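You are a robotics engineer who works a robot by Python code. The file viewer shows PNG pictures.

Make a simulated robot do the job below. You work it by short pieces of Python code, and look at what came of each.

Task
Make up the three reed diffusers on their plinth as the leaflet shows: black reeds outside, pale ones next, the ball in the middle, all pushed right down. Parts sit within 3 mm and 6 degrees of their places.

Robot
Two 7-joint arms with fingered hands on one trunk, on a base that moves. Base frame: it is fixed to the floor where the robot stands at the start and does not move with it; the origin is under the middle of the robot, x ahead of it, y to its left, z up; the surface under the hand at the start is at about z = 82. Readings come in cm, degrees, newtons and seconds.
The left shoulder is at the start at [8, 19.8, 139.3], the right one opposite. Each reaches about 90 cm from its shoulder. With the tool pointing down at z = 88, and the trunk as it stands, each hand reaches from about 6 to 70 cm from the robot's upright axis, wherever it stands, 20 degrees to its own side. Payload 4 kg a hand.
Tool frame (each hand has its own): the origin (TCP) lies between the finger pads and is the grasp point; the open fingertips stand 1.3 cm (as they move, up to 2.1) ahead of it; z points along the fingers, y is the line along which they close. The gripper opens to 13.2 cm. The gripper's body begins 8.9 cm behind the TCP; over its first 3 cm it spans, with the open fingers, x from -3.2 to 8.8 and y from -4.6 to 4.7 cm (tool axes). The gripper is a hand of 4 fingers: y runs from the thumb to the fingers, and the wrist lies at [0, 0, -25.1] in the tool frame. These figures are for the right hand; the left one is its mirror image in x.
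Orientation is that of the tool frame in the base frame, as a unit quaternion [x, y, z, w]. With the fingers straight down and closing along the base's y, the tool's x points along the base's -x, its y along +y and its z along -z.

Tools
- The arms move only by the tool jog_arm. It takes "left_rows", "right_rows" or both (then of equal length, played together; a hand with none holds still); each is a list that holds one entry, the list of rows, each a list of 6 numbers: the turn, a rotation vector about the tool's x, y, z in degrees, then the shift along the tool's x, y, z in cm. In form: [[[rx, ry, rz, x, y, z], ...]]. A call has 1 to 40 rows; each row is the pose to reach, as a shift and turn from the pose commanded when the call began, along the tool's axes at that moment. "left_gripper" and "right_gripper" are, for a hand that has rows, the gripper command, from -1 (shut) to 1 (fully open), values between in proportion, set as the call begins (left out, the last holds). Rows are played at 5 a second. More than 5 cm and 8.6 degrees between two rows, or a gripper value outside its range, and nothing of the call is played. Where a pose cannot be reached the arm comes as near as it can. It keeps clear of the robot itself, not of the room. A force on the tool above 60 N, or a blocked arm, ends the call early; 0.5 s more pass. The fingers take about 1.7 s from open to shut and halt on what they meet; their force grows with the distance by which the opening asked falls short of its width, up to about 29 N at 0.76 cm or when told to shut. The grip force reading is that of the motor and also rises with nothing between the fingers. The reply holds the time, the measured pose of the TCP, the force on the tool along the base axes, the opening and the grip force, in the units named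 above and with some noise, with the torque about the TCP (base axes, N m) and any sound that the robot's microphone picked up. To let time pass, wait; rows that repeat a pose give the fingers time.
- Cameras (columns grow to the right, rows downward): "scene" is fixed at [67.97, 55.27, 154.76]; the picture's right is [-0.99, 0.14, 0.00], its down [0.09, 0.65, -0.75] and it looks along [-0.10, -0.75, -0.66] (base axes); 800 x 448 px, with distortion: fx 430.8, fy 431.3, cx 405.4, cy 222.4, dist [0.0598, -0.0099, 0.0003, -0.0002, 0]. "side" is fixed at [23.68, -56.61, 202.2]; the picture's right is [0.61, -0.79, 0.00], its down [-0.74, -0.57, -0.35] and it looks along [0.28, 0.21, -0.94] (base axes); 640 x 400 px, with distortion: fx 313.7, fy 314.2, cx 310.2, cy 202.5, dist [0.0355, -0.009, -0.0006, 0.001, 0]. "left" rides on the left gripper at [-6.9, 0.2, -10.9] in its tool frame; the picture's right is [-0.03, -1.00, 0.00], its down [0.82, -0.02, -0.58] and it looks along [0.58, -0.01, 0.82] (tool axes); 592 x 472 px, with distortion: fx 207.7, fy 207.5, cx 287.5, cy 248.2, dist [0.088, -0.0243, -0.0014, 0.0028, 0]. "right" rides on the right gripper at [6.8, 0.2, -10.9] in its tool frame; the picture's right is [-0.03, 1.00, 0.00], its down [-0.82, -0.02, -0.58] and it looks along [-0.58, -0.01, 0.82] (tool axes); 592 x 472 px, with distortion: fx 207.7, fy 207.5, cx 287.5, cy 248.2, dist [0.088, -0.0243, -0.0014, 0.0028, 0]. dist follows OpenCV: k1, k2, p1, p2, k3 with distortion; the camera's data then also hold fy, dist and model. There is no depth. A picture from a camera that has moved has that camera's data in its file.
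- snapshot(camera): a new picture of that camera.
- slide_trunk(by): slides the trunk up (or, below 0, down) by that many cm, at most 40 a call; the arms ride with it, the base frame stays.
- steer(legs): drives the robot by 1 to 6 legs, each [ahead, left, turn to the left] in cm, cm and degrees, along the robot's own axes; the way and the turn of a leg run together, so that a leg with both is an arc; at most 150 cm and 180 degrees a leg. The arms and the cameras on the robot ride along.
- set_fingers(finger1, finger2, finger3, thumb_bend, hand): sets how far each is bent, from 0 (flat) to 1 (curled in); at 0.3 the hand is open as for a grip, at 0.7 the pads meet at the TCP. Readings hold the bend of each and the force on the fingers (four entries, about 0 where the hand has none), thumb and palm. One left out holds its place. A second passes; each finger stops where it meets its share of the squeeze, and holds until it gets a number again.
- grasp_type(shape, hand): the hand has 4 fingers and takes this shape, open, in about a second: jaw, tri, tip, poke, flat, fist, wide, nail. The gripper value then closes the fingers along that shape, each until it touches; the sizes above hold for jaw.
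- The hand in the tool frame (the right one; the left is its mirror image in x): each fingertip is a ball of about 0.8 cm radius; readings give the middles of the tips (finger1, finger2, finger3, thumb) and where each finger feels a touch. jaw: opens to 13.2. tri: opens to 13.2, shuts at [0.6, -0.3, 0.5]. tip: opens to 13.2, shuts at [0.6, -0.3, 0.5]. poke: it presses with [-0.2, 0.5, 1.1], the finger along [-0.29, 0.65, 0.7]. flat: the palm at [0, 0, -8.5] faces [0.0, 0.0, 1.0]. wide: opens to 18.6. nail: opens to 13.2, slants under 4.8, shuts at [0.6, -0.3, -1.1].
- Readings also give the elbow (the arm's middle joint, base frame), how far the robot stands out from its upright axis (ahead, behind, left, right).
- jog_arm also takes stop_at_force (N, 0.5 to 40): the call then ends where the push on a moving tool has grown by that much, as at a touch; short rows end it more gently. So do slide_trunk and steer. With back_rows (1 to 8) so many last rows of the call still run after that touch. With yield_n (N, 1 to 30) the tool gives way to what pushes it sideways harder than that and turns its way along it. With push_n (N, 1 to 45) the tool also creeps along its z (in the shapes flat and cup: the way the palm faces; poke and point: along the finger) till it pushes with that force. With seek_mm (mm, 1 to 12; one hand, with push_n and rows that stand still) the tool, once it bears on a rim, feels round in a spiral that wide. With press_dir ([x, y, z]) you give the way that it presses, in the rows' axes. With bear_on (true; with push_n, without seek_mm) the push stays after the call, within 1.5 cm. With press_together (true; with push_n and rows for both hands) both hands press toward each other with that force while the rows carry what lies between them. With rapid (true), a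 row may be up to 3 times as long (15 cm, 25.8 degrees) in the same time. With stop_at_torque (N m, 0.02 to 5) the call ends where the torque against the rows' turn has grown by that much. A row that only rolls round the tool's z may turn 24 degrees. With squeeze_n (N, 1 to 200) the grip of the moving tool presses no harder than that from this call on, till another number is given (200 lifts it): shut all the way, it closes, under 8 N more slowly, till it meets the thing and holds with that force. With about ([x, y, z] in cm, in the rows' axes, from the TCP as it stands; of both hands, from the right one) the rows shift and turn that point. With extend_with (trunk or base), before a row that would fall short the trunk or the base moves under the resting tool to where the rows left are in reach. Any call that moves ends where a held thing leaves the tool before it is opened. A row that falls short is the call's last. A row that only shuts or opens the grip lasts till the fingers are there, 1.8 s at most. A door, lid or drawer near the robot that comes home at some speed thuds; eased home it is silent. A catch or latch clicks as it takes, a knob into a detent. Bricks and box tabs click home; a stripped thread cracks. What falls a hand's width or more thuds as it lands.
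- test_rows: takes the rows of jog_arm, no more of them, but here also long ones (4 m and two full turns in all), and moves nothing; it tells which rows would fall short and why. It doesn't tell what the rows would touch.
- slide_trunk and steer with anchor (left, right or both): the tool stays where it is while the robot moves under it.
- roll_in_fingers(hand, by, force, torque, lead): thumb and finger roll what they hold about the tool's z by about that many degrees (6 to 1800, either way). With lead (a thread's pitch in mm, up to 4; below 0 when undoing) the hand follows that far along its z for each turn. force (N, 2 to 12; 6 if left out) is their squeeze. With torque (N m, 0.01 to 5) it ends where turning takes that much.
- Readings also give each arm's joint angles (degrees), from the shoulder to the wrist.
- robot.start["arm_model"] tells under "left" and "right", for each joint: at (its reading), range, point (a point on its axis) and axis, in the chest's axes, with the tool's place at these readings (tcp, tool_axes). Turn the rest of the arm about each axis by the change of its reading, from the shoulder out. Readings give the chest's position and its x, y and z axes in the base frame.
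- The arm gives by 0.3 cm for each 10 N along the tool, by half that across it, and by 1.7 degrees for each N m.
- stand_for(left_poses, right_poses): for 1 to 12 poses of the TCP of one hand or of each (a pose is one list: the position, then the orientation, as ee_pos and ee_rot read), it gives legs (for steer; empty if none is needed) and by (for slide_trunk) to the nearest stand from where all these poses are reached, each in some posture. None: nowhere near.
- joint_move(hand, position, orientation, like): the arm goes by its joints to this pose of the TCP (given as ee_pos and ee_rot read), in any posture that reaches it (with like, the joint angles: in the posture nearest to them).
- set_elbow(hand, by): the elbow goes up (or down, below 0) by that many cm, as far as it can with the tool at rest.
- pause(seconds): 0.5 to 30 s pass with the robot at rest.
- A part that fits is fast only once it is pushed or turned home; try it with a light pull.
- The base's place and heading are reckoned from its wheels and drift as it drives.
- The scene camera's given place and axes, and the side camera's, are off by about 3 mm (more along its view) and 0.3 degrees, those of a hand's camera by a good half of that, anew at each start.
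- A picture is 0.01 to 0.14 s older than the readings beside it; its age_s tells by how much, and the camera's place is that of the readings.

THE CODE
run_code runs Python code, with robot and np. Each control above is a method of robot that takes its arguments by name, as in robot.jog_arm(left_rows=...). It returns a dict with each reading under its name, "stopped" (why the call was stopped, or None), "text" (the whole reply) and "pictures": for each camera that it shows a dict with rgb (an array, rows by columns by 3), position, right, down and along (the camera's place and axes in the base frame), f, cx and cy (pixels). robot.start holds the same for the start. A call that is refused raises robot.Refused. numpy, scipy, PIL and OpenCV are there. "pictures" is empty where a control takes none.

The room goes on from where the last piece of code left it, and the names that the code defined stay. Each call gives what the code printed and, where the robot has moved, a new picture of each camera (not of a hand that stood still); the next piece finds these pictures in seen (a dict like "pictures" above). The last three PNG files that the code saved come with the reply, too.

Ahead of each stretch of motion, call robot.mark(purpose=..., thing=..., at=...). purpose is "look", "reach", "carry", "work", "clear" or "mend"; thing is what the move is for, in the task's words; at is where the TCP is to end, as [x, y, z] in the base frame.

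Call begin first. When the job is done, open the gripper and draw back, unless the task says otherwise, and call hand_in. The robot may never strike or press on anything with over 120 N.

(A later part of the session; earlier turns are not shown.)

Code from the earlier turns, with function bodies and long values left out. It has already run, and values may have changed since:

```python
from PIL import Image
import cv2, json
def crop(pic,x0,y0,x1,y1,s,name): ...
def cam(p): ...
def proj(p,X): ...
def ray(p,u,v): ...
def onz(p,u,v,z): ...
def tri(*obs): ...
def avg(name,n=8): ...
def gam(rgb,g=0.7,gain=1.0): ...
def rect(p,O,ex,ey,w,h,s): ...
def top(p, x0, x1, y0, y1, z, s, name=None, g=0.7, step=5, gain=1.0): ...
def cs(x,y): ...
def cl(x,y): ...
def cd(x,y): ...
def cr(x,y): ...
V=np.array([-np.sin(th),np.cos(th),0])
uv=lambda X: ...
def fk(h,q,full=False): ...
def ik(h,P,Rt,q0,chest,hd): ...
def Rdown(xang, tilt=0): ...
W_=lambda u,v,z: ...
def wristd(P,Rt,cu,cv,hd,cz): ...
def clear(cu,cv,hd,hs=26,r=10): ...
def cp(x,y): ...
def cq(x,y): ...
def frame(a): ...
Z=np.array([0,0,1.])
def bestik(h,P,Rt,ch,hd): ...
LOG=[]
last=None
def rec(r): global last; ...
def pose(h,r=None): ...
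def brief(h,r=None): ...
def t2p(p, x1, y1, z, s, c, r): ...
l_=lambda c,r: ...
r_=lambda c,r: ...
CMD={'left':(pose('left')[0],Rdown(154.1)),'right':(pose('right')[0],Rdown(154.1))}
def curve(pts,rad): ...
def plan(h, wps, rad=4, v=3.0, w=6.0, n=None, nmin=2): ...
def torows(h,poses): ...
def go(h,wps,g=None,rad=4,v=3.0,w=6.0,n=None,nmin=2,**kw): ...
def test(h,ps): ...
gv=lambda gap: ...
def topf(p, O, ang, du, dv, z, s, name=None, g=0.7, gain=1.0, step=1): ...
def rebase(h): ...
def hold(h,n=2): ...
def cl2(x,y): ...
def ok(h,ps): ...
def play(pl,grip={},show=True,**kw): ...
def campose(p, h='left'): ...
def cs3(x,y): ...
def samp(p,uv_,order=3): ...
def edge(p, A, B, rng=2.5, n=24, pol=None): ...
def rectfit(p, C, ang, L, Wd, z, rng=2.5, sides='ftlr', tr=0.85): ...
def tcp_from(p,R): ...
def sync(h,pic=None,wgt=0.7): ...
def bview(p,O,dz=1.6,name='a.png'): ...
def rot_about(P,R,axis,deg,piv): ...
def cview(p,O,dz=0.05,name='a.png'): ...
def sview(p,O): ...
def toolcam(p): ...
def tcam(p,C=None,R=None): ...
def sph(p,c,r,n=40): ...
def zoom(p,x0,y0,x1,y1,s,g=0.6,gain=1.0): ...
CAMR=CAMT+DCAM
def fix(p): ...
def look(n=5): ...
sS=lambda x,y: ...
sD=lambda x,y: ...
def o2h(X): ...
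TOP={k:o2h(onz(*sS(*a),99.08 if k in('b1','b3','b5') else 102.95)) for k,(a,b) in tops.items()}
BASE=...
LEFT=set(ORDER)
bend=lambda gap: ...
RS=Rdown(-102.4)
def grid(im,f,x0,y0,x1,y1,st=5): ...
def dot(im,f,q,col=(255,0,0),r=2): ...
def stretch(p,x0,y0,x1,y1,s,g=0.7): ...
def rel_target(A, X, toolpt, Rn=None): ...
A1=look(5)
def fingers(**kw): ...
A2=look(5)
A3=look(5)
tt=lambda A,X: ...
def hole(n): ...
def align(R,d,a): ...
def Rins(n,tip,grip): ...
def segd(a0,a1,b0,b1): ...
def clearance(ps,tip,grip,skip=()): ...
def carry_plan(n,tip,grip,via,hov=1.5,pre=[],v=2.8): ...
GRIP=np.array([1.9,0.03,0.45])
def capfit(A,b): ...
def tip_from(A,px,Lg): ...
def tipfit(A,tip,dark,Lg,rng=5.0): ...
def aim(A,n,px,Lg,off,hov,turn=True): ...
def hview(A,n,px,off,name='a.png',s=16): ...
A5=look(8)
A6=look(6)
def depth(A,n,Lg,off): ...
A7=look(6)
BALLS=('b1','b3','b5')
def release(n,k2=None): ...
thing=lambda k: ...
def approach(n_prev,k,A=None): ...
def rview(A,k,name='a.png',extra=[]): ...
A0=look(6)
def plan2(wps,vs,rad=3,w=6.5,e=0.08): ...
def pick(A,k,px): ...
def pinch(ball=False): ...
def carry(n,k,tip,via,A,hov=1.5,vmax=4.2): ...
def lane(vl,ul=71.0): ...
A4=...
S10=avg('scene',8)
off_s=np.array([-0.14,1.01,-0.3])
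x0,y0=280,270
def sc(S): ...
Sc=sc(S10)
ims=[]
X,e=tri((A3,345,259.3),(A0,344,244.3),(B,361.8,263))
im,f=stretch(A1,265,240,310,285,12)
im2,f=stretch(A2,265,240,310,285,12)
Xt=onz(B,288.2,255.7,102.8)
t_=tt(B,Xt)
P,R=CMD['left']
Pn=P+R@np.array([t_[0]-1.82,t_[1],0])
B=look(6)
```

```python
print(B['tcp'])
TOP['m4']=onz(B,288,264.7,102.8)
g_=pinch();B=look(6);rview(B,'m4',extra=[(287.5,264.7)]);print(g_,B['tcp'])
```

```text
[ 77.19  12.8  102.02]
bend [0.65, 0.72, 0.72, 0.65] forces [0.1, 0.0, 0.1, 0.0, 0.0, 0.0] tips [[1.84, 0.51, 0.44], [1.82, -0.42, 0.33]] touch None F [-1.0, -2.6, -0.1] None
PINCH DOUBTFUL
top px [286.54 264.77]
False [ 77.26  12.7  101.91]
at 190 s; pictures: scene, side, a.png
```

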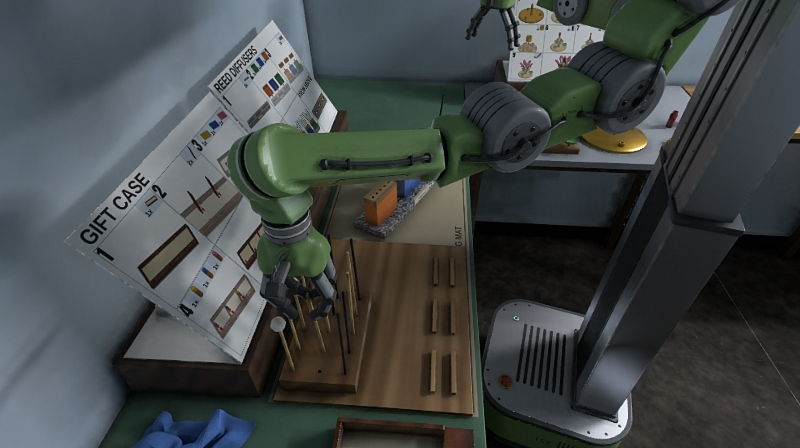

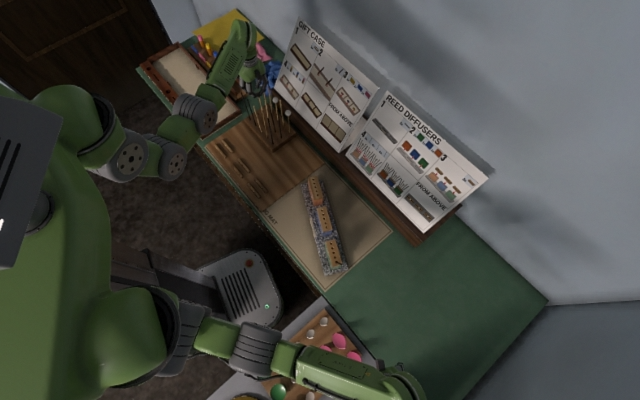

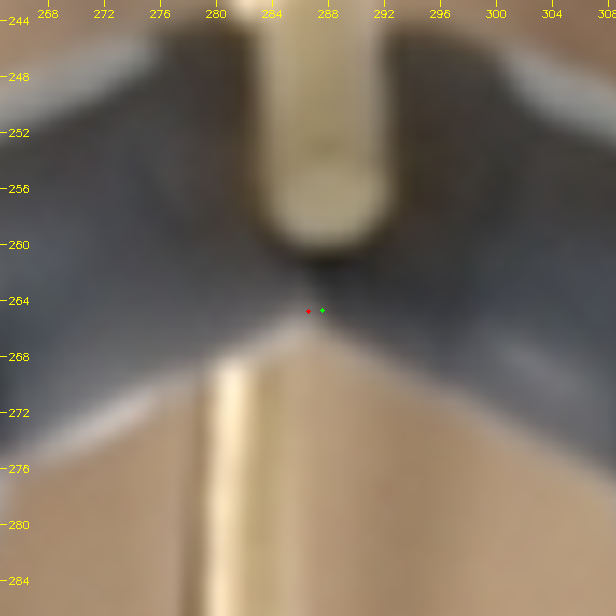

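```python
Bc=B
robot.mark(purpose='mend',thing='pale reed',at=[float(x) for x in CMD['left'][0]])
r=fingers(finger2=bend(1.7),finger3=bend(1.7))
B=look(10);S11=sc(avg('scene',10))
rview(B,'m4',extra=[(287.5,264.7)]);print(B['tcp'],CMD['left'][0])
x0,y0=280,270
im,f=stretch(S11,x0,y0,x0+60,y0+60,14);grid(im,f,x0,y0,x0+60,y0+60,4)
for t in last['left_fingertips']:
    X=B['tcp']+B['R']@np.array(t);dot(im,f,proj(S11,X),(0,255,0),3)
Image.fromarray(im).save('b.png')
```

```text
bend [0.65, 0.64, 0.64, 0.65] forces [0.0, 0.1, 0.0, 0.0, 0.0, 0.0] tips [[1.84, 1.75, 0.43], [1.81, -1.79, 0.62]] touch None F [0.7, -0.1, 0.3] None
top px [288.51 266.54]
[ 77.18  12.91 101.96] [ 77.02  12.89 102.28]
at 191 s; pictures: scene, side, a.png, b.png
```

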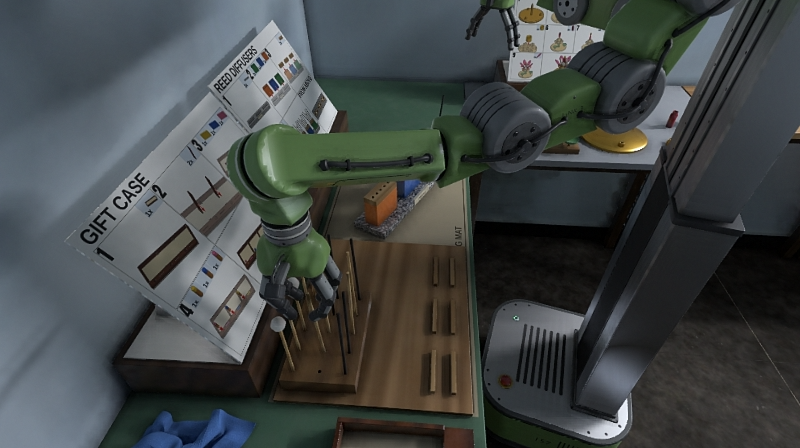

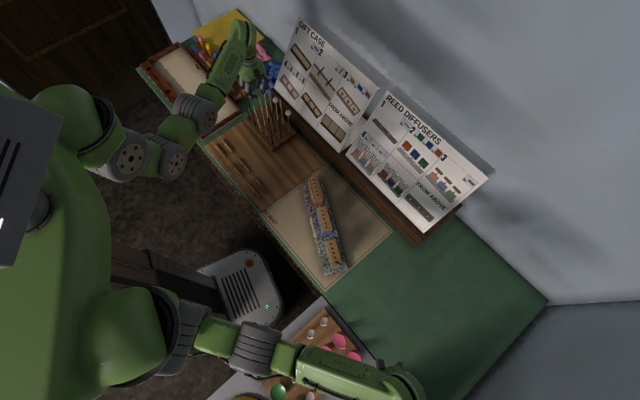

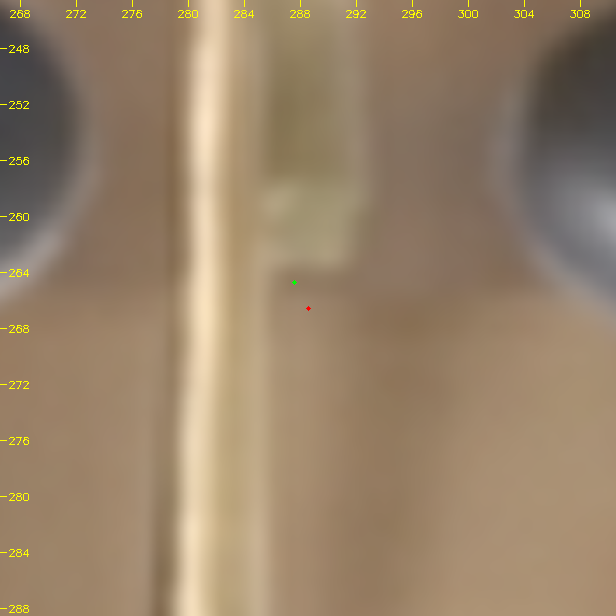

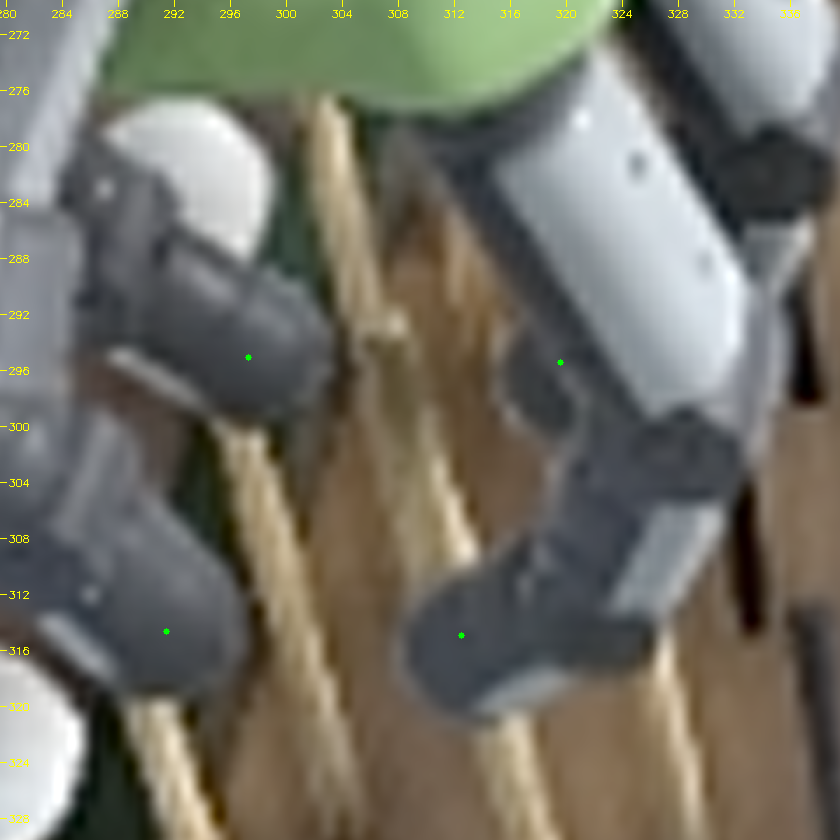

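```python
P,R=CMD['left'];Pn=P+R@np.array([-0.58,-0.04,0])
robot.mark(purpose='mend',thing='pale reed',at=[float(x) for x in Pn])
go('left',[(Pn,R)],v=0.6)
B=look(8);rview(B,'m4',extra=[(287.5,267.5)]);print(B['tcp'])
```

```text
left t 191.4 stop None P [ 77.18  13.49 101.94] xang -102.3 z [-0.0019, -0.0041, -1.0] F [0.4, 1.0, 0.6] gap 1.8 grip 0.1 q [41.8, 26.2, 43.2, 30.2, 137.2, 123.7, -71.3]
   err [-0.    0.04 -0.34] [-0.23  0.11  0.06]
top px [288.8  273.03]
[ 77.26  13.41 101.92]
at 191 s; pictures: scene, left, side, a.png
```

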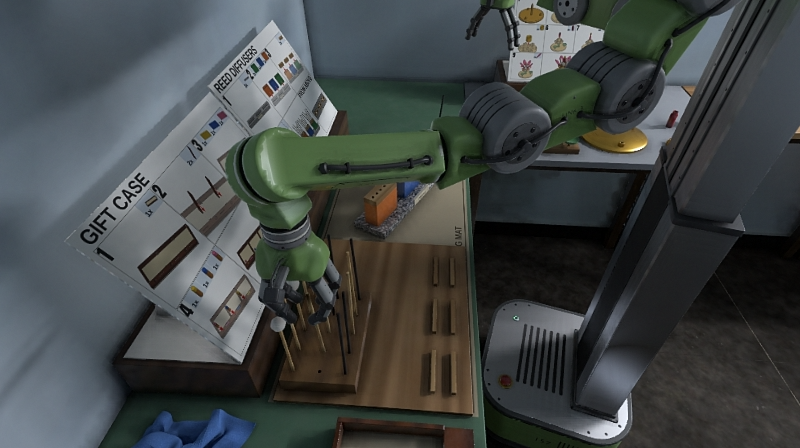

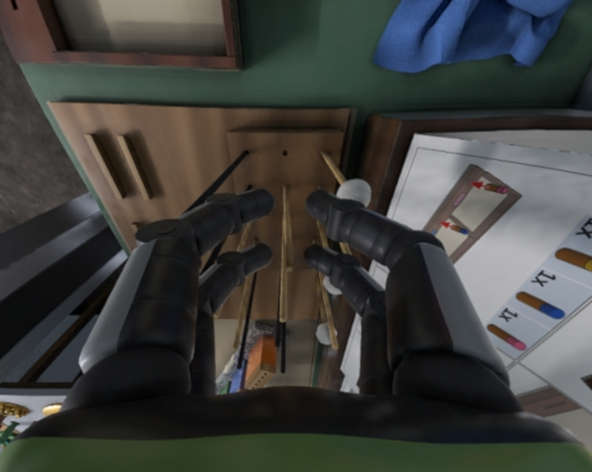

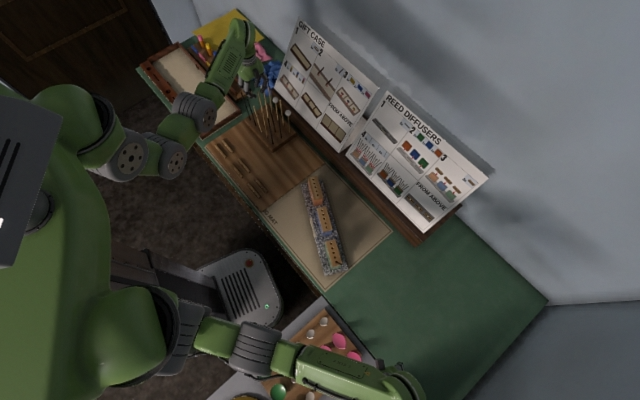

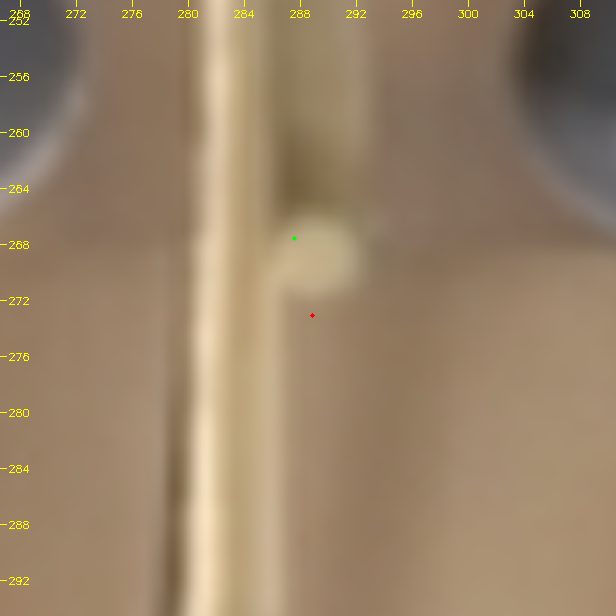

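```python
g_=pinch();B=look(6);rview(B,'m4',extra=[(289,268.8)]);print(g_,B['tcp'])
```

```text
bend [0.65, 0.7, 0.7, 0.65] forces [0.0, 5.7, 5.6, 0.0, 0.0, 0.1] tips [[1.8, 0.81, 0.52], [1.75, -0.79, 0.41]] touch [None, [1.9, 0.27, 0.57], [1.91, -0.21, 0.47], None] F [-0.4, 0.9, 0.8] None
top px [290.73 271.19]
True [ 77.13  13.42 102.09]
at 193 s; pictures: scene, side, a.png
```

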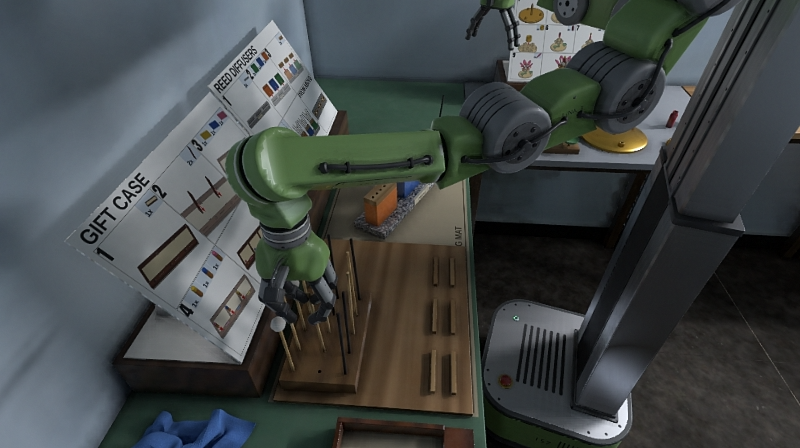

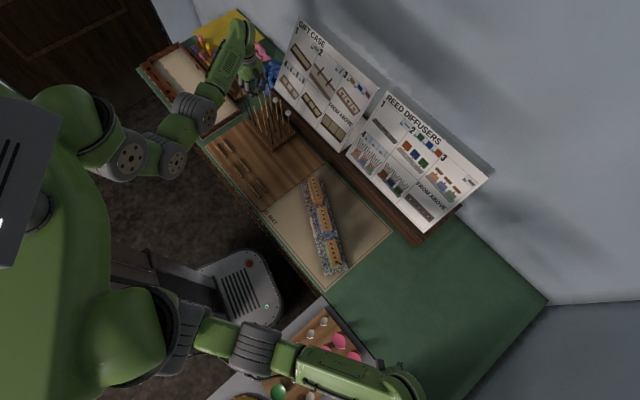

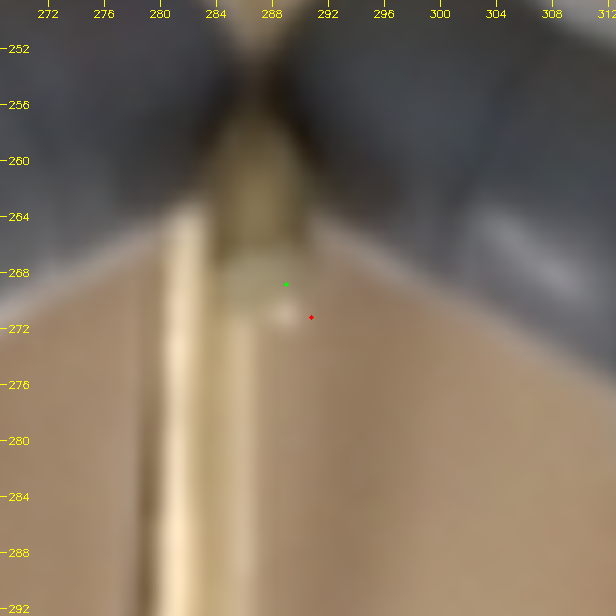

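```python
for k_ in TOP:
    if k_ not in BALLS: TOP[k_][2]=102.9
GP=np.array([1.87,0,0.5])
TOP['m4']=B['tcp']+B['R']@np.array([1.88,0.03,-1.0])
bt=tt(B,BASE['m4']);print('base in tool',bt)
LGk=18.65;d_=(bt-GRIP)/np.linalg.norm(bt-GRIP);TIPk=GRIP+LGk*d_;print(TIPk)
r=carry(1,'m4',TIPk,lane(29.3,71.8),B)
if r is not None:
    print(r['left_finger forces'],r.get('left_touch'))
    A=look(8);off=capfit(A,0);px=tipfit(A,TIPk,False,LGk);print(px,proj(tcam(A,CAMR),TIPk))
    hview(A,1,px,off,s=14)
```

```text
base in tool [ 2.54  0.11 16.39]
[ 2.64  0.13 19.08]
35 {'f5': 1.12, 0: 1.35, 'caps': 1.49, 'f4': 1.64}
left t 196.3 stop stopped in row 16 (left hand): the held thing left the tool; the commanded pose is now the measured one P [ 67.04   4.81 110.1 ] xang -102.5 z [-0.0009, 0.0044, -1.0] F [0.7, -0.3, -0.5] gap 1.79 grip 0.0 q [34.0, -10.9, 86.7, 38.2, 116.9, 151.1, -83.3]
   err [21.47 55.38 -2.35] [-8.09  4.23 25.02]
    ['heard: thud', 'stopped in row 16 (left hand): the held thing left the tool; the commanded pose is now the measured one']
[0.1, 0.0, 0.0, 0.1, 0.0, 0.1] None
cap du,dv -0.31 0.37 width [4.39 4.41 4.3 ] mid [0.03 0.03 0.05] far [-3.86 -4.71 -4.79 -4.63 -4.63 -4.56]
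[284.66 179.12] [286.68 179.72]
at 196 s; pictures: scene, left, side, a.png
```

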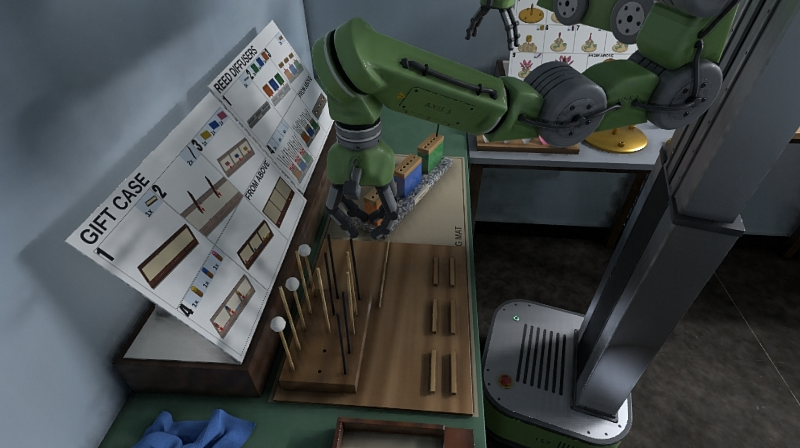

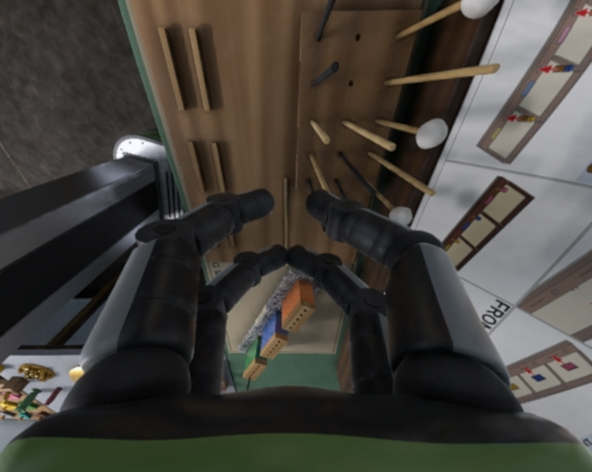

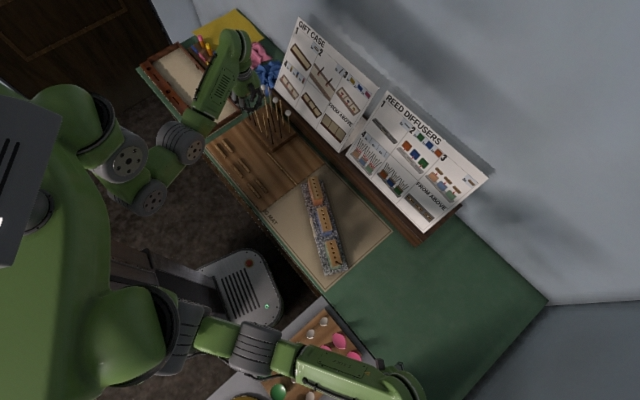

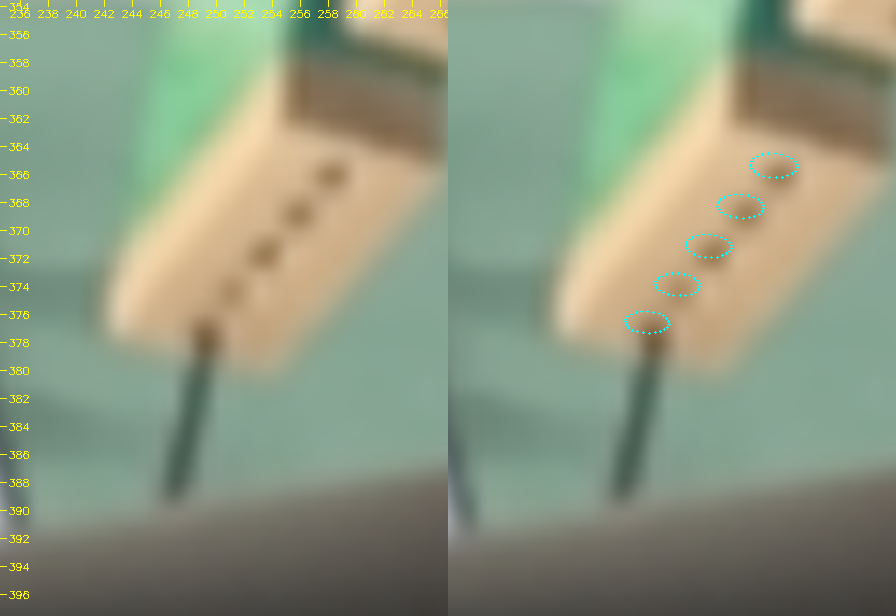

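```python
LEFT.add('m4');Afall=A
for r in LOG[-26:]:
    print(r['time'],np.round(r['left_ee_pos'],1),r['left_bend'],r['left_finger forces'][:4],r['left_fingertips'][1:3],r.get('left_touch'),r['left_gripper_force'])
print(len(LOG),[k for k in last.keys()])
print(set(str(r.get('left_shape'))+str(r.get('right_shape')) for r in LOG))
im,f=stretch(A,240,0,480,280,3.5);
for k_ in TOP:
    dot(im,f,proj(A,TOP[k_]),(255,0,0),2);dot(im,f,proj(A,BASE[k_]),(0,255,0),2)
Image.fromarray(im).save('a.png')
S12=sc(avg('scene',8));im,f=stretch(S12,260,210,470,400,4.5);grid(im,f,260,210,470,400,20);Image.fromarray(im).save('b.png')
```

```text
138.6 [63.7  5.5 85. ] [0.38, 0.37, 0.37, 0.38] [0.1, 0.1, 0.1, 0.0] [[1.74, 6.19, 0.61], [1.84, -6.18, 0.61]] None 0.0
139.7 [63.7  5.6 85. ] [0.38, 0.43, 0.43, 0.39] [0.0, 6.0, 5.7, 0.0] [[1.85, 5.22, 0.76], [1.83, -5.1, 0.68]] [None, [1.78, 4.66, 0.71], [1.77, -4.64, 0.67], None] 5.5
146.4 [ 45.6 -47.6  93.1] [0.38, 0.43, 0.43, 0.39] [0.1, 5.6, 5.7, 0.0] [[1.85, 5.22, 0.76], [1.83, -5.1, 0.68]] [None, [1.81, 4.61, 0.72], [1.87, -4.6, 0.67], None] 5.4
148.6 [ 45.7 -47.5  91.8] [0.38, 0.43, 0.44, 0.39] [0.0, 6.7, 6.2, 0.0] [[1.85, 5.22, 0.76], [1.83, -5.1, 0.68]] [None, [1.97, 4.65, 0.72], [1.88, -4.56, 0.73], None] 6.4
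149.4 [ 45.7 -47.6  91.6] [0.38, 0.43, 0.43, 0.39] [0.1, 6.0, 6.8, 0.0] [[1.85, 5.22, 0.76], [1.86, -5.26, 0.68]] [None, [1.93, 4.5, 0.63], [1.87, -4.63, 0.73], None] 6.4
150.3 [ 45.7 -47.6  91.2] [0.38, 0.36, 0.36, 0.37] [0.0, 0.0, 0.0, 0.1] [[1.84, 6.39, 0.48], [1.83, -6.49, 0.52]] None 0.1
151.3 [ 45.7 -47.5  93.7] [0.38, 0.37, 0.37, 0.37] [0.0, 0.0, 0.1, 0.1] [[1.77, 6.17, 0.39], [1.74, -6.36, 0.49]] None 0.0
157.8 [ 77.3  16.8 105.3] [0.65, 0.65, 0.65, 0.65] [0.0, 0.0, 0.0, 0.1] [[1.85, 1.59, 0.45], [1.84, -1.53, 0.49]] None 0.1
159.0 [ 77.1  16.9 102.1] [0.65, 0.65, 0.65, 0.65] [0.1, 0.1, 0.1, 0.0] [[1.85, 1.59, 0.45], [1.84, -1.53, 0.49]] None 0.0
160.0 [ 77.1  16.9 102.2] [0.65, 0.7, 0.7, 0.65] [0.0, 5.4, 5.4, 0.0] [[1.76, 0.83, 0.4], [1.84, -0.86, 0.52]] [None, [1.84, 0.21, 0.36], [1.8, -0.29, 0.49], None] 5.0
161.6 [ 76.9  16.8 108.1] [0.65, 0.7, 0.7, 0.65] [0.0, 6.2, 6.1, 0.0] [[1.76, 0.83, 0.4], [1.77, -0.76, 0.36]] [None, [1.88, 0.19, 0.36], [1.76, -0.27, 0.44], None] 6.1
170.0 [ 42.9 -53.9 112.4] [0.65, 0.7, 0.7, 0.65] [0.0, 5.9, 5.9, 0.0] [[1.76, 0.83, 0.4], [1.77, -0.76, 0.36]] [None, [1.91, 0.23, 0.39], [1.78, -0.26, 0.48], None] 5.7
171.0 [ 43.3 -53.8 111.6] [0.65, 0.7, 0.7, 0.65] [0.0, 5.9, 5.9, 0.0] [[1.76, 0.83, 0.4], [1.77, -0.76, 0.36]] [None, [1.93, 0.22, 0.42], [1.85, -0.29, 0.39], None] 5.9
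172.8 [ 43.6 -53.2 109. ] [0.65, 0.7, 0.7, 0.65] [0.0, 5.9, 5.9, 0.0] [[1.76, 0.83, 0.4], [1.77, -0.76, 0.36]] [None, [1.85, 0.22, 0.35], [1.85, -0.31, 0.36], None] 6.1
176.9 [ 44.5 -52.  102.7] [0.65, 0.7, 0.7, 0.65] [0.0, 6.8, 6.8, 0.1] [[1.76, 0.83, 0.4], [1.77, -0.76, 0.36]] [None, [1.84, 0.12, 0.36], [1.8, -0.31, 0.46], None] 6.7
178.4 [ 44.5 -52.1 102.6] [0.65, 0.64, 0.64, 0.65] [0.0, 0.0, 0.1, 0.0] [[1.8, 1.76, 0.47], [1.79, -1.8, 0.54]] None 0.0
184.2 [ 77.2  13.  105.4] [0.65, 0.65, 0.65, 0.65] [0.1, 0.1, 0.0, 0.1] [[1.84, 1.6, 0.49], [1.82, -1.78, 0.49]] None 0.0
186.0 [ 77.   12.2 102.2] [0.65, 0.65, 0.65, 0.65] [0.0, 0.1, 0.1, 0.0] [[1.84, 1.6, 0.49], [1.82, -1.78, 0.49]] None 0.0
186.9 [ 77.   12.2 102.2] [0.65, 0.71, 0.71, 0.65] [0.1, 0.0, 0.0, 0.0] [[1.84, 0.68, 0.41], [1.81, -0.66, 0.37]] None 0.0
187.8 [ 77.   12.2 102.2] [0.65, 0.64, 0.64, 0.65] [0.1, 0.0, 0.1, 0.0] [[1.83, 1.75, 0.54], [1.75, -1.66, 0.52]] None 0.0
188.5 [ 77.1  12.8 102. ] [0.65, 0.64, 0.64, 0.65] [0.0, 0.0, 0.0, 0.0] [[1.78, 1.88, 0.59], [1.76, -1.78, 0.49]] None 0.0
189.8 [ 77.1  12.7 102. ] [0.65, 0.72, 0.72, 0.65] [0.1, 0.0, 0.1, 0.0] [[1.84, 0.51, 0.44], [1.82, -0.42, 0.33]] None 0.0
190.7 [ 77.1  12.8 102. ] [0.65, 0.64, 0.64, 0.65] [0.0, 0.1, 0.0, 0.0] [[1.84, 1.75, 0.43], [1.81, -1.79, 0.62]] None 0.0
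191.4 [ 77.2  13.5 101.9] [0.65, 0.64, 0.64, 0.65] [0.1, 0.0, 0.0, 0.1] [[1.84, 1.75, 0.43], [1.81, -1.79, 0.62]] None 0.1
192.7 [ 77.2  13.5 102. ] [0.65, 0.7, 0.7, 0.65] [0.0, 5.7, 5.6, 0.0] [[1.8, 0.81, 0.52], [1.75, -0.79, 0.41]] [None, [1.9, 0.27, 0.57], [1.91, -0.21, 0.47], None] 5.6
196.3 [ 67.    4.8 110.1] [0.65, 0.71, 0.71, 0.65] [0.1, 0.0, 0.0, 0.1] [[1.82, 0.69, 0.25], [1.75, -0.57, 0.31]] None 0.0
77 ['stopped', 'text', 'time', 'left_ee_pos', 'left_ee_rot', 'left_wrist_force', 'left_ft_torque', 'left_finger_gap', 'left_gripper_force', 'left_shape', 'left_bend', 'left_finger forces', 'left_fingertips', 'left_joint angles', 'left_elbow', 'right_ee_pos', 'right_ee_rot', 'right_wrist_force', 'right_ft_torque', 'right_finger_gap', 'right_gripper_force', 'right_shape', 'right_bend', 'right_finger forces', 'right_fingertips', 'right_joint angles', 'right_elbow', "left joints allow a turn about the tool's z of", 'trunk travel left (down, up)', 'robot x, y, heading', 'stands out', 'chest position', 'chest axes', 'heard', 'stopped in row 16 (left hand)', 'pictures']
{'jawjaw', 'fingersjaw'}
at 196 s; pictures: a.png, b.png
```

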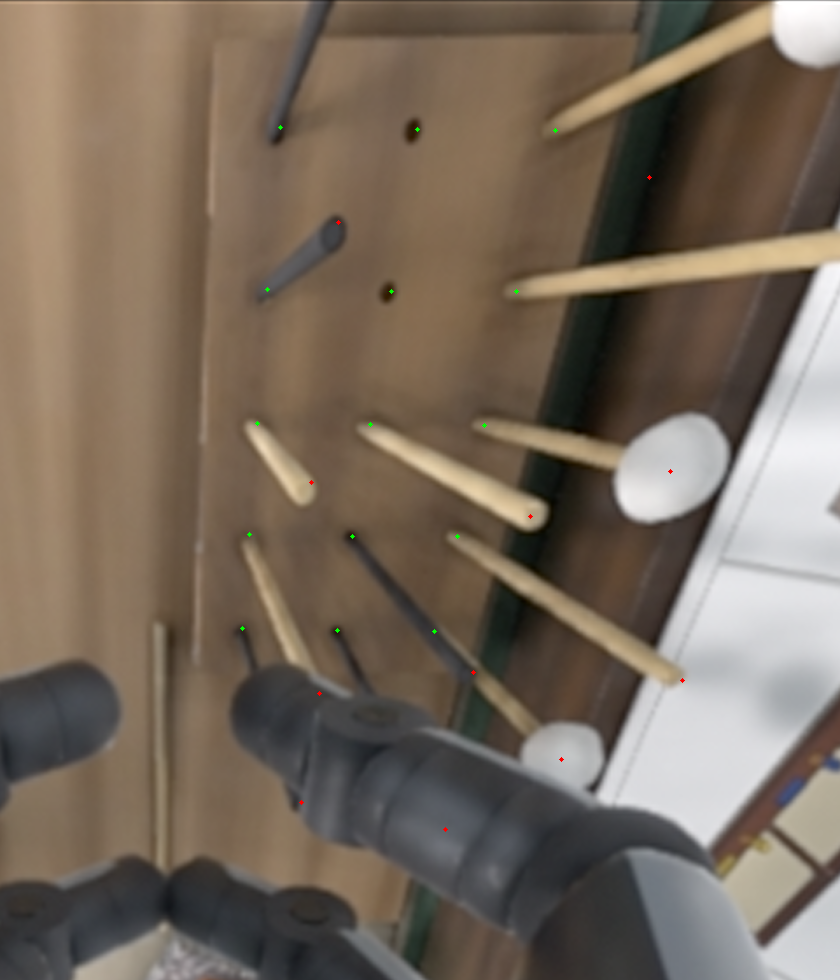

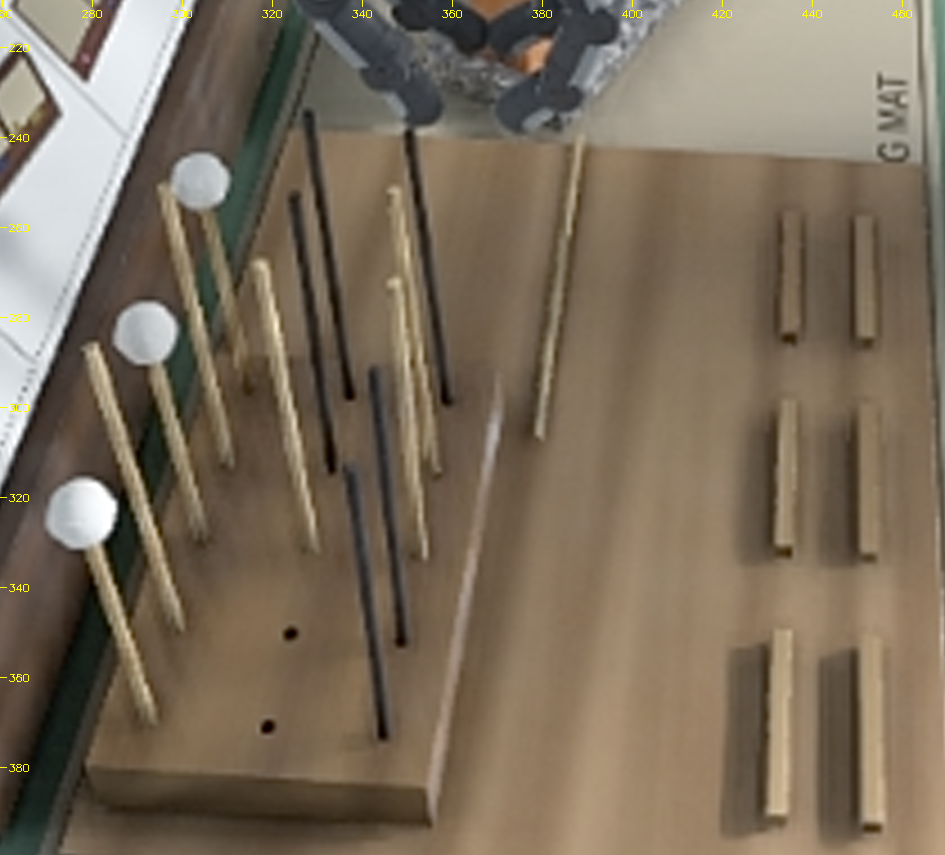

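```python
ims=[]
for P_ in [A1,A2,A3,A4,A5,A6,A7,B]:
    im,f=zoom(P_,274,240,300,276,10,0.45,1.6);grid(im,f,274,240,300,276,4);ims.append(im)
Image.fromarray(np.vstack([np.hstack(ims[:4]),np.hstack(ims[4:])])).save('a.png')
im,f=stretch(Afall,215,175,365,305,7,0.6);Image.fromarray(im).save('b.png')
print(LOG[-1]['text'])
print(robot.start['text'][:3000])
```

```text
time: 196.3
left_ee_pos: [67.04, 4.81, 110.1]
left_ee_rot: [-0.626, 0.78, 0.002, 0.001]
left_wrist_force: [0.7, -0.3, -0.5]
left_ft_torque: [-0.01, -0.03, 0.03]
left_finger_gap: 1.79
left_gripper_force: 0.0
left_shape: fingers
left_bend: [0.65, 0.71, 0.71, 0.65]
left_finger forces: [0.1, 0.0, 0.0, 0.1, 0.0, 0.1]
left_fingertips: [[-1.81, 1.52, 0.51], [1.82, 0.69, 0.25], [1.75, -0.57, 0.31], [-1.9, -1.67, 0.63]]
left_joint angles: [34.0, -10.9, 86.7, 38.2, 116.9, 151.1, -83.3]
left_elbow: [37.73, 0.47, 126.35]
right_ee_pos: [23.99, -77.59, 108.79]
right_ee_rot: [-0.382, 0.924, -0.001, -0.001]
right_wrist_force: [-0.4, 0.9, 0.4]
right_ft_torque: [0.0, -0.01, 0.02]
right_finger_gap: 13.14
right_gripper_force: 0.0
right_shape: jaw
right_bend: [0.3, 0.3, 0.3, 0.3]
right_finger forces: [0.1, 0.0, 0.0, 0.0, 0.0, 0.0]
right_fingertips: [[1.8, 7.39, 0.42], [-1.77, 7.39, 0.49], [-1.87, -7.46, 0.47], [1.82, -7.43, 0.46]]
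right_joint angles: [41.3, -10.0, 84.7, 37.4, 121.2, 146.3, -80.9]
right_elbow: [12.31, -50.17, 125.81]
left joints allow a turn about the tool's z of: [90.0, -260.0]
trunk travel left (down, up): [-84.2, -0.2]
robot x, y, heading: [8.01, -15.73, -25.9]
stands out: [50.0, 27.5, 53.5, 57.8]
chest position: [8.38, -15.84, 143.34]
chest axes: [[0.8998, -0.4364, -0.002], [0.4364, 0.8998, -0.0007], [0.0021, -0.0002, 1.0]]
heard: thud
stopped in row 16 (left hand): the held thing left the tool; the commanded pose is now the measured one
time: 0.0
left_ee_pos: [63.59, 3.06, 114.27]
left_ee_rot: [0.0, 1.0, 0.0, 0.001]
left_wrist_force: [0.6, -0.2, 0.0]
left_ft_torque: [0.03, -0.02, -0.02]
left_finger_gap: 13.18
left_gripper_force: 0.1
left_shape: jaw
left_bend: [0.3, 0.3, 0.3, 0.3]
left_finger forces: [0.0, 0.0, 0.1, 0.0, 0.1, 0.1]
left_fingertips: [[-1.77, 7.36, 0.56], [1.79, 7.36, 0.44], [1.81, -7.37, 0.48], [-1.87, -7.36, 0.51]]
left_joint angles: [-16.7, 43.5, 42.6, 29.5, 113.6, 155.3, -139.7]
left_elbow: [35.38, 11.49, 129.73]
right_ee_pos: [35.28, -29.47, 98.66]
right_ee_rot: [0.0, 1.0, 0.0, 0.0]
right_wrist_force: [0.0, 0.5, -0.2]
right_ft_torque: [0.04, 0.01, 0.0]
right_finger_gap: 13.19
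right_gripper_force: 0.0
right_shape: jaw
right_bend: [0.3, 0.3, 0.3, 0.3]
right_finger forces: [0.0, 0.0, 0.0, 0.1, 0.0, 0.0]
right_fingertips: [[1.8, 7.38, 0.48], [-1.78, 7.42, 0.51], [-1.86, -7.34, 0.54], [1.83, -7.36, 0.47]]
right_joint angles: [19.6, -41.2, 68.3, 89.6, 110.7, 158.7, 1.0]
right_elbow: [7.66, -19.79, 113.34]
trunk travel left (down, up): [-80.3, 3.7]
robot x, y, heading: [0.12, 0.15, -0.1]
stands out: [73.0, 27.5, 28.1, 37.7]
chest position: [0.26, -0.13, 139.42]
chest axes: [[1.0, 0.0, -0.0023], [0.0, 1.0, 0.0007], [0.0023, -0.0007, 1.0]]
at 196 s; pictures: a.png, b.png
```

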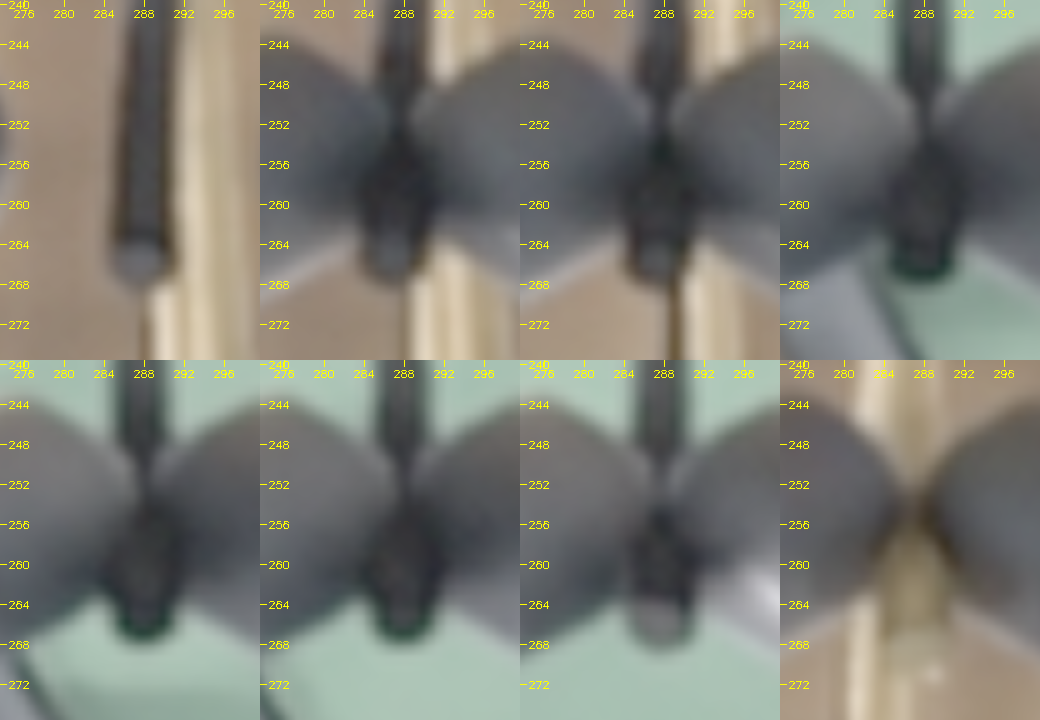

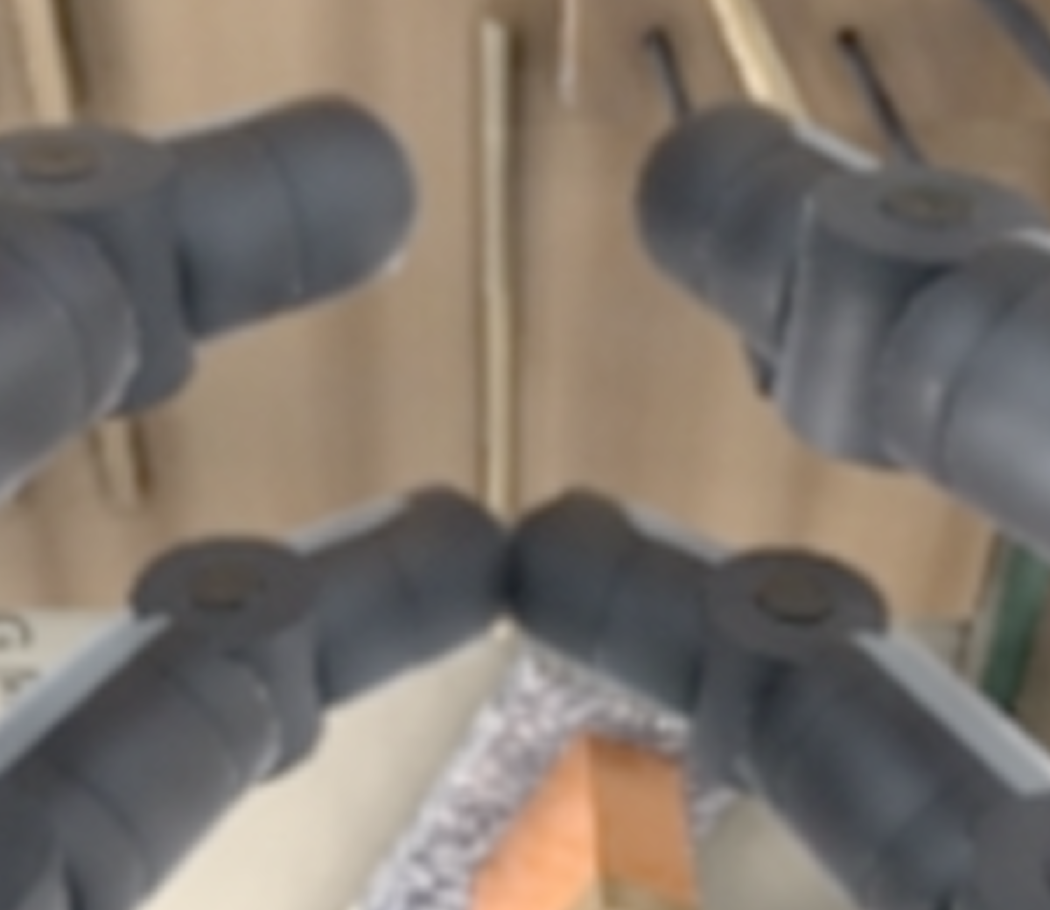

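```python
rs=[robot.snapshot(camera='left') for i in range(20)]
print(rs[0].keys())
ps=np.array([r['pictures']['left']['position'] for r in rs]);print(ps.mean(0),ps.std(0),ps[:6])
al=np.array([r['pictures']['left']['along'] for r in rs]);print(np.degrees(al.std(0)))
print(rs[0]['text'])
A=look(10)
e1=onz(S12,379.5,306.3,82.95);e2=onz(S12,388.6,239,82.95);print(uv(e1),uv(e2),np.linalg.norm(e1-e2))
print(uv(onz(A,285.5,178,82.95)),uv(onz(A,286.7,265,82.95)))
print({k_:np.round(uv(TOP[k_]),2).tolist() for k_ in TOP})
print({k_:np.round(uv(BASE[k_]),2).tolist() for k_ in TOP})
print([np.round(uv(hole(n)[0]),1).tolist() for n in (0,4,9,13,14)])
```

```text
dict_keys(['stopped', 'text', 'taken', 'pictures'])
[ 68.47  11.4  120.86] [0. 0. 0.] [[ 68.47  11.4  120.86]
 [ 68.47  11.4  120.86]
 [ 68.47  11.4  120.86]
 [ 68.47  11.4  120.86]
 [ 68.47  11.4  120.86]
 [ 68.47  11.4  120.86]]
[0. 0. 0.]
taken
[63.78 14.42 82.95] [64.07 -5.77 82.95] 20.198337219471767
[64.17 14.39 82.95] [64.86 -5.69 82.95]
{'f1': [68.33, 15.53, 102.9], 'f2': [68.36, 18.68, 102.9], 'f3': [67.46, 23.29, 102.9], 'f4': [67.31, 27.26, 102.9], 'f5': [67.24, 31.4, 102.9], 'm1': [72.49, 14.75, 102.9], 'm2': [72.01, 19.26, 102.9], 'm3': [72.25, 22.66, 102.9], 'm4': [72.42, 27.79, 103.09], 'm5': [71.71, 31.36, 102.9], 'b1': [77.32, 14.96, 98.78], 'b2': [77.01, 19.09, 102.9], 'b3': [77.19, 23.01, 98.78], 'b4': [77.02, 27.12, 102.9], 'b5': [77.02, 31.05, 98.78]}
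{'f1': [68.02, 15.1, 85.7], 'f2': [67.96, 19.1, 85.7], 'f3': [67.9, 23.1, 85.7], 'f4': [67.84, 27.1, 85.7], 'f5': [67.78, 31.1, 85.7], 'm1': [72.52, 15.1, 85.7], 'm2': [72.46, 19.1, 85.7], 'm3': [72.4, 23.1, 85.7], 'm4': [72.34, 27.1, 85.7], 'm5': [72.28, 31.1, 85.7], 'b1': [77.02, 15.1, 85.7], 'b2': [76.96, 19.1, 85.7], 'b3': [76.9, 23.1, 85.7], 'b4': [76.84, 27.1, 85.7], 'b5': [76.78, 31.1, 85.7]}
[[54.9, -40.6, 91.7], [57.8, -34.4, 91.7], [63.3, -22.6, 91.7], [68.1, -12.4, 91.7], [68.9, -10.8, 91.7]]
at 196 s; pictures: none, as the robot has not moved
```

```python
ims=[]
ks=['f4','f3','m3','m2','b2','f1']
for k_ in ks:
    q=proj(A,TOP[k_]);a,b=round(q[0]-12),round(q[1]-12)
    im,f=stretch(A,a,b,a+24,b+24,14);grid(im,f,a,b,a+24,b+24,2);dot(im,f,q);ims.append(im)
Image.fromarray(np.vstack([np.hstack(ims[:3]),np.hstack(ims[3:])])).save('a.png')
print(A['tcp'],pose('left')[0])
for k_,p_ in dict(f3=(326.6,140.9),f4=(335,66.3),m3=(392.5,147),m2=(373,192),b2=(432,193.5),f1=(324.5,229.5)).items():
    print(k_,uv(onz(A,*p_,102.95)),uv(TOP[k_]))
print(uv(onz(A,240+413/3.5,131/3.5,85.7)),uv(onz(A,240+388/3.5,292/3.5,85.7)))
```

```text
[ 67.19   4.71 109.96] [ 67.04   4.81 110.1 ]
f3 [ 67.34  23.07 102.95] [ 67.46  23.29 102.9 ]
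f4 [ 67.25  27.11 102.95] [ 67.31  27.26 102.9 ]
m3 [ 72.34  22.68 102.95] [ 72.25  22.66 102.9 ]
m2 [ 71.86  19.24 102.95] [ 72.01  19.26 102.9 ]
b2 [ 76.76  19.14 102.95] [ 77.01  19.09 102.9 ]
f1 [ 68.22  15.46 102.95] [ 68.33  15.53 102.9 ]
[72.21 31.03 85.7 ] [72.29 27.04 85.7 ]
at 196 s; pictures: a.png
```

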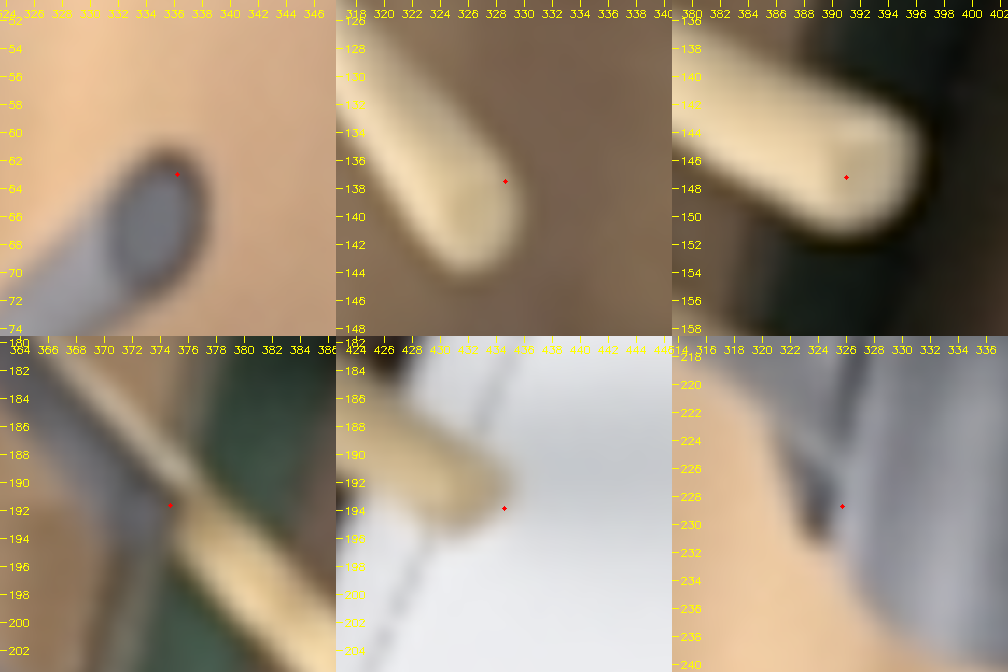

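```python
LEFT.discard('m4')
for k_,(a_,b_) in dict(f3=(67.38,23.12),f4=(67.3,27.15),m3=(72.33,22.7),m2=(71.95,19.28),b2=(76.9,19.15),f1=(68.28,15.5)).items(): TOP[k_]=W_(a_,b_,102.95)
for k_ in TOP:
    if k_ not in BALLS: TOP[k_][2]=102.95
ORDER=['m5','f3','b5','m3','f4','m2','b4','b3','f2','f1','m1','b2','b1','m4','f5']
n=1;k='f3'
CMD['left']=(0.5*(A['tcp']+pose('left')[0]),CMD['left'][1])
XP=1.81
E=TOP[k]+(XP-0.7)*V-0.65*Z
robot.mark(purpose='reach',thing='pale reed',at=[float(x) for x in E+0.7*V])
ps=plan2([(E-1.3*V+3.0*Z,RS),(E-1.2*V,RS),(E,RS)],[2.2,1.6,0.8,0.6],rad=0.8,e=0.12)
print(len(ps))
if ok('left',ps): r=play({'left':ps},{'left':gv(1.5)},squeeze_n=1.5)
A0=look(6);rview(A0,k);print(A0['tcp'],CMD['left'][0],last['left_fingertips'],last.get('left_touch'))
```

```text
9
left t 198.4 stop None P [ 71.     9.22 102.58] xang -102.3 z [-0.001, 0.0044, -1.0] F [0.1, 0.4, -0.1] gap 1.49 grip 0.1 q [38.9, 3.1, 62.4, 40.4, 129.9, 134.5, -75.4]
   err [-0.01  0.02  0.28] [0.25 0.05 0.06]
top px [287.17 252.97]
[ 71.08   9.22 102.65] [ 71.01   9.2  102.3 ] [[-1.81, 1.52, 0.51], [1.78, 1.5, 0.45], [1.84, -1.47, 0.45], [-1.87, -1.6, 0.66]] None
at 198 s; pictures: scene, left, side, a.png
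```

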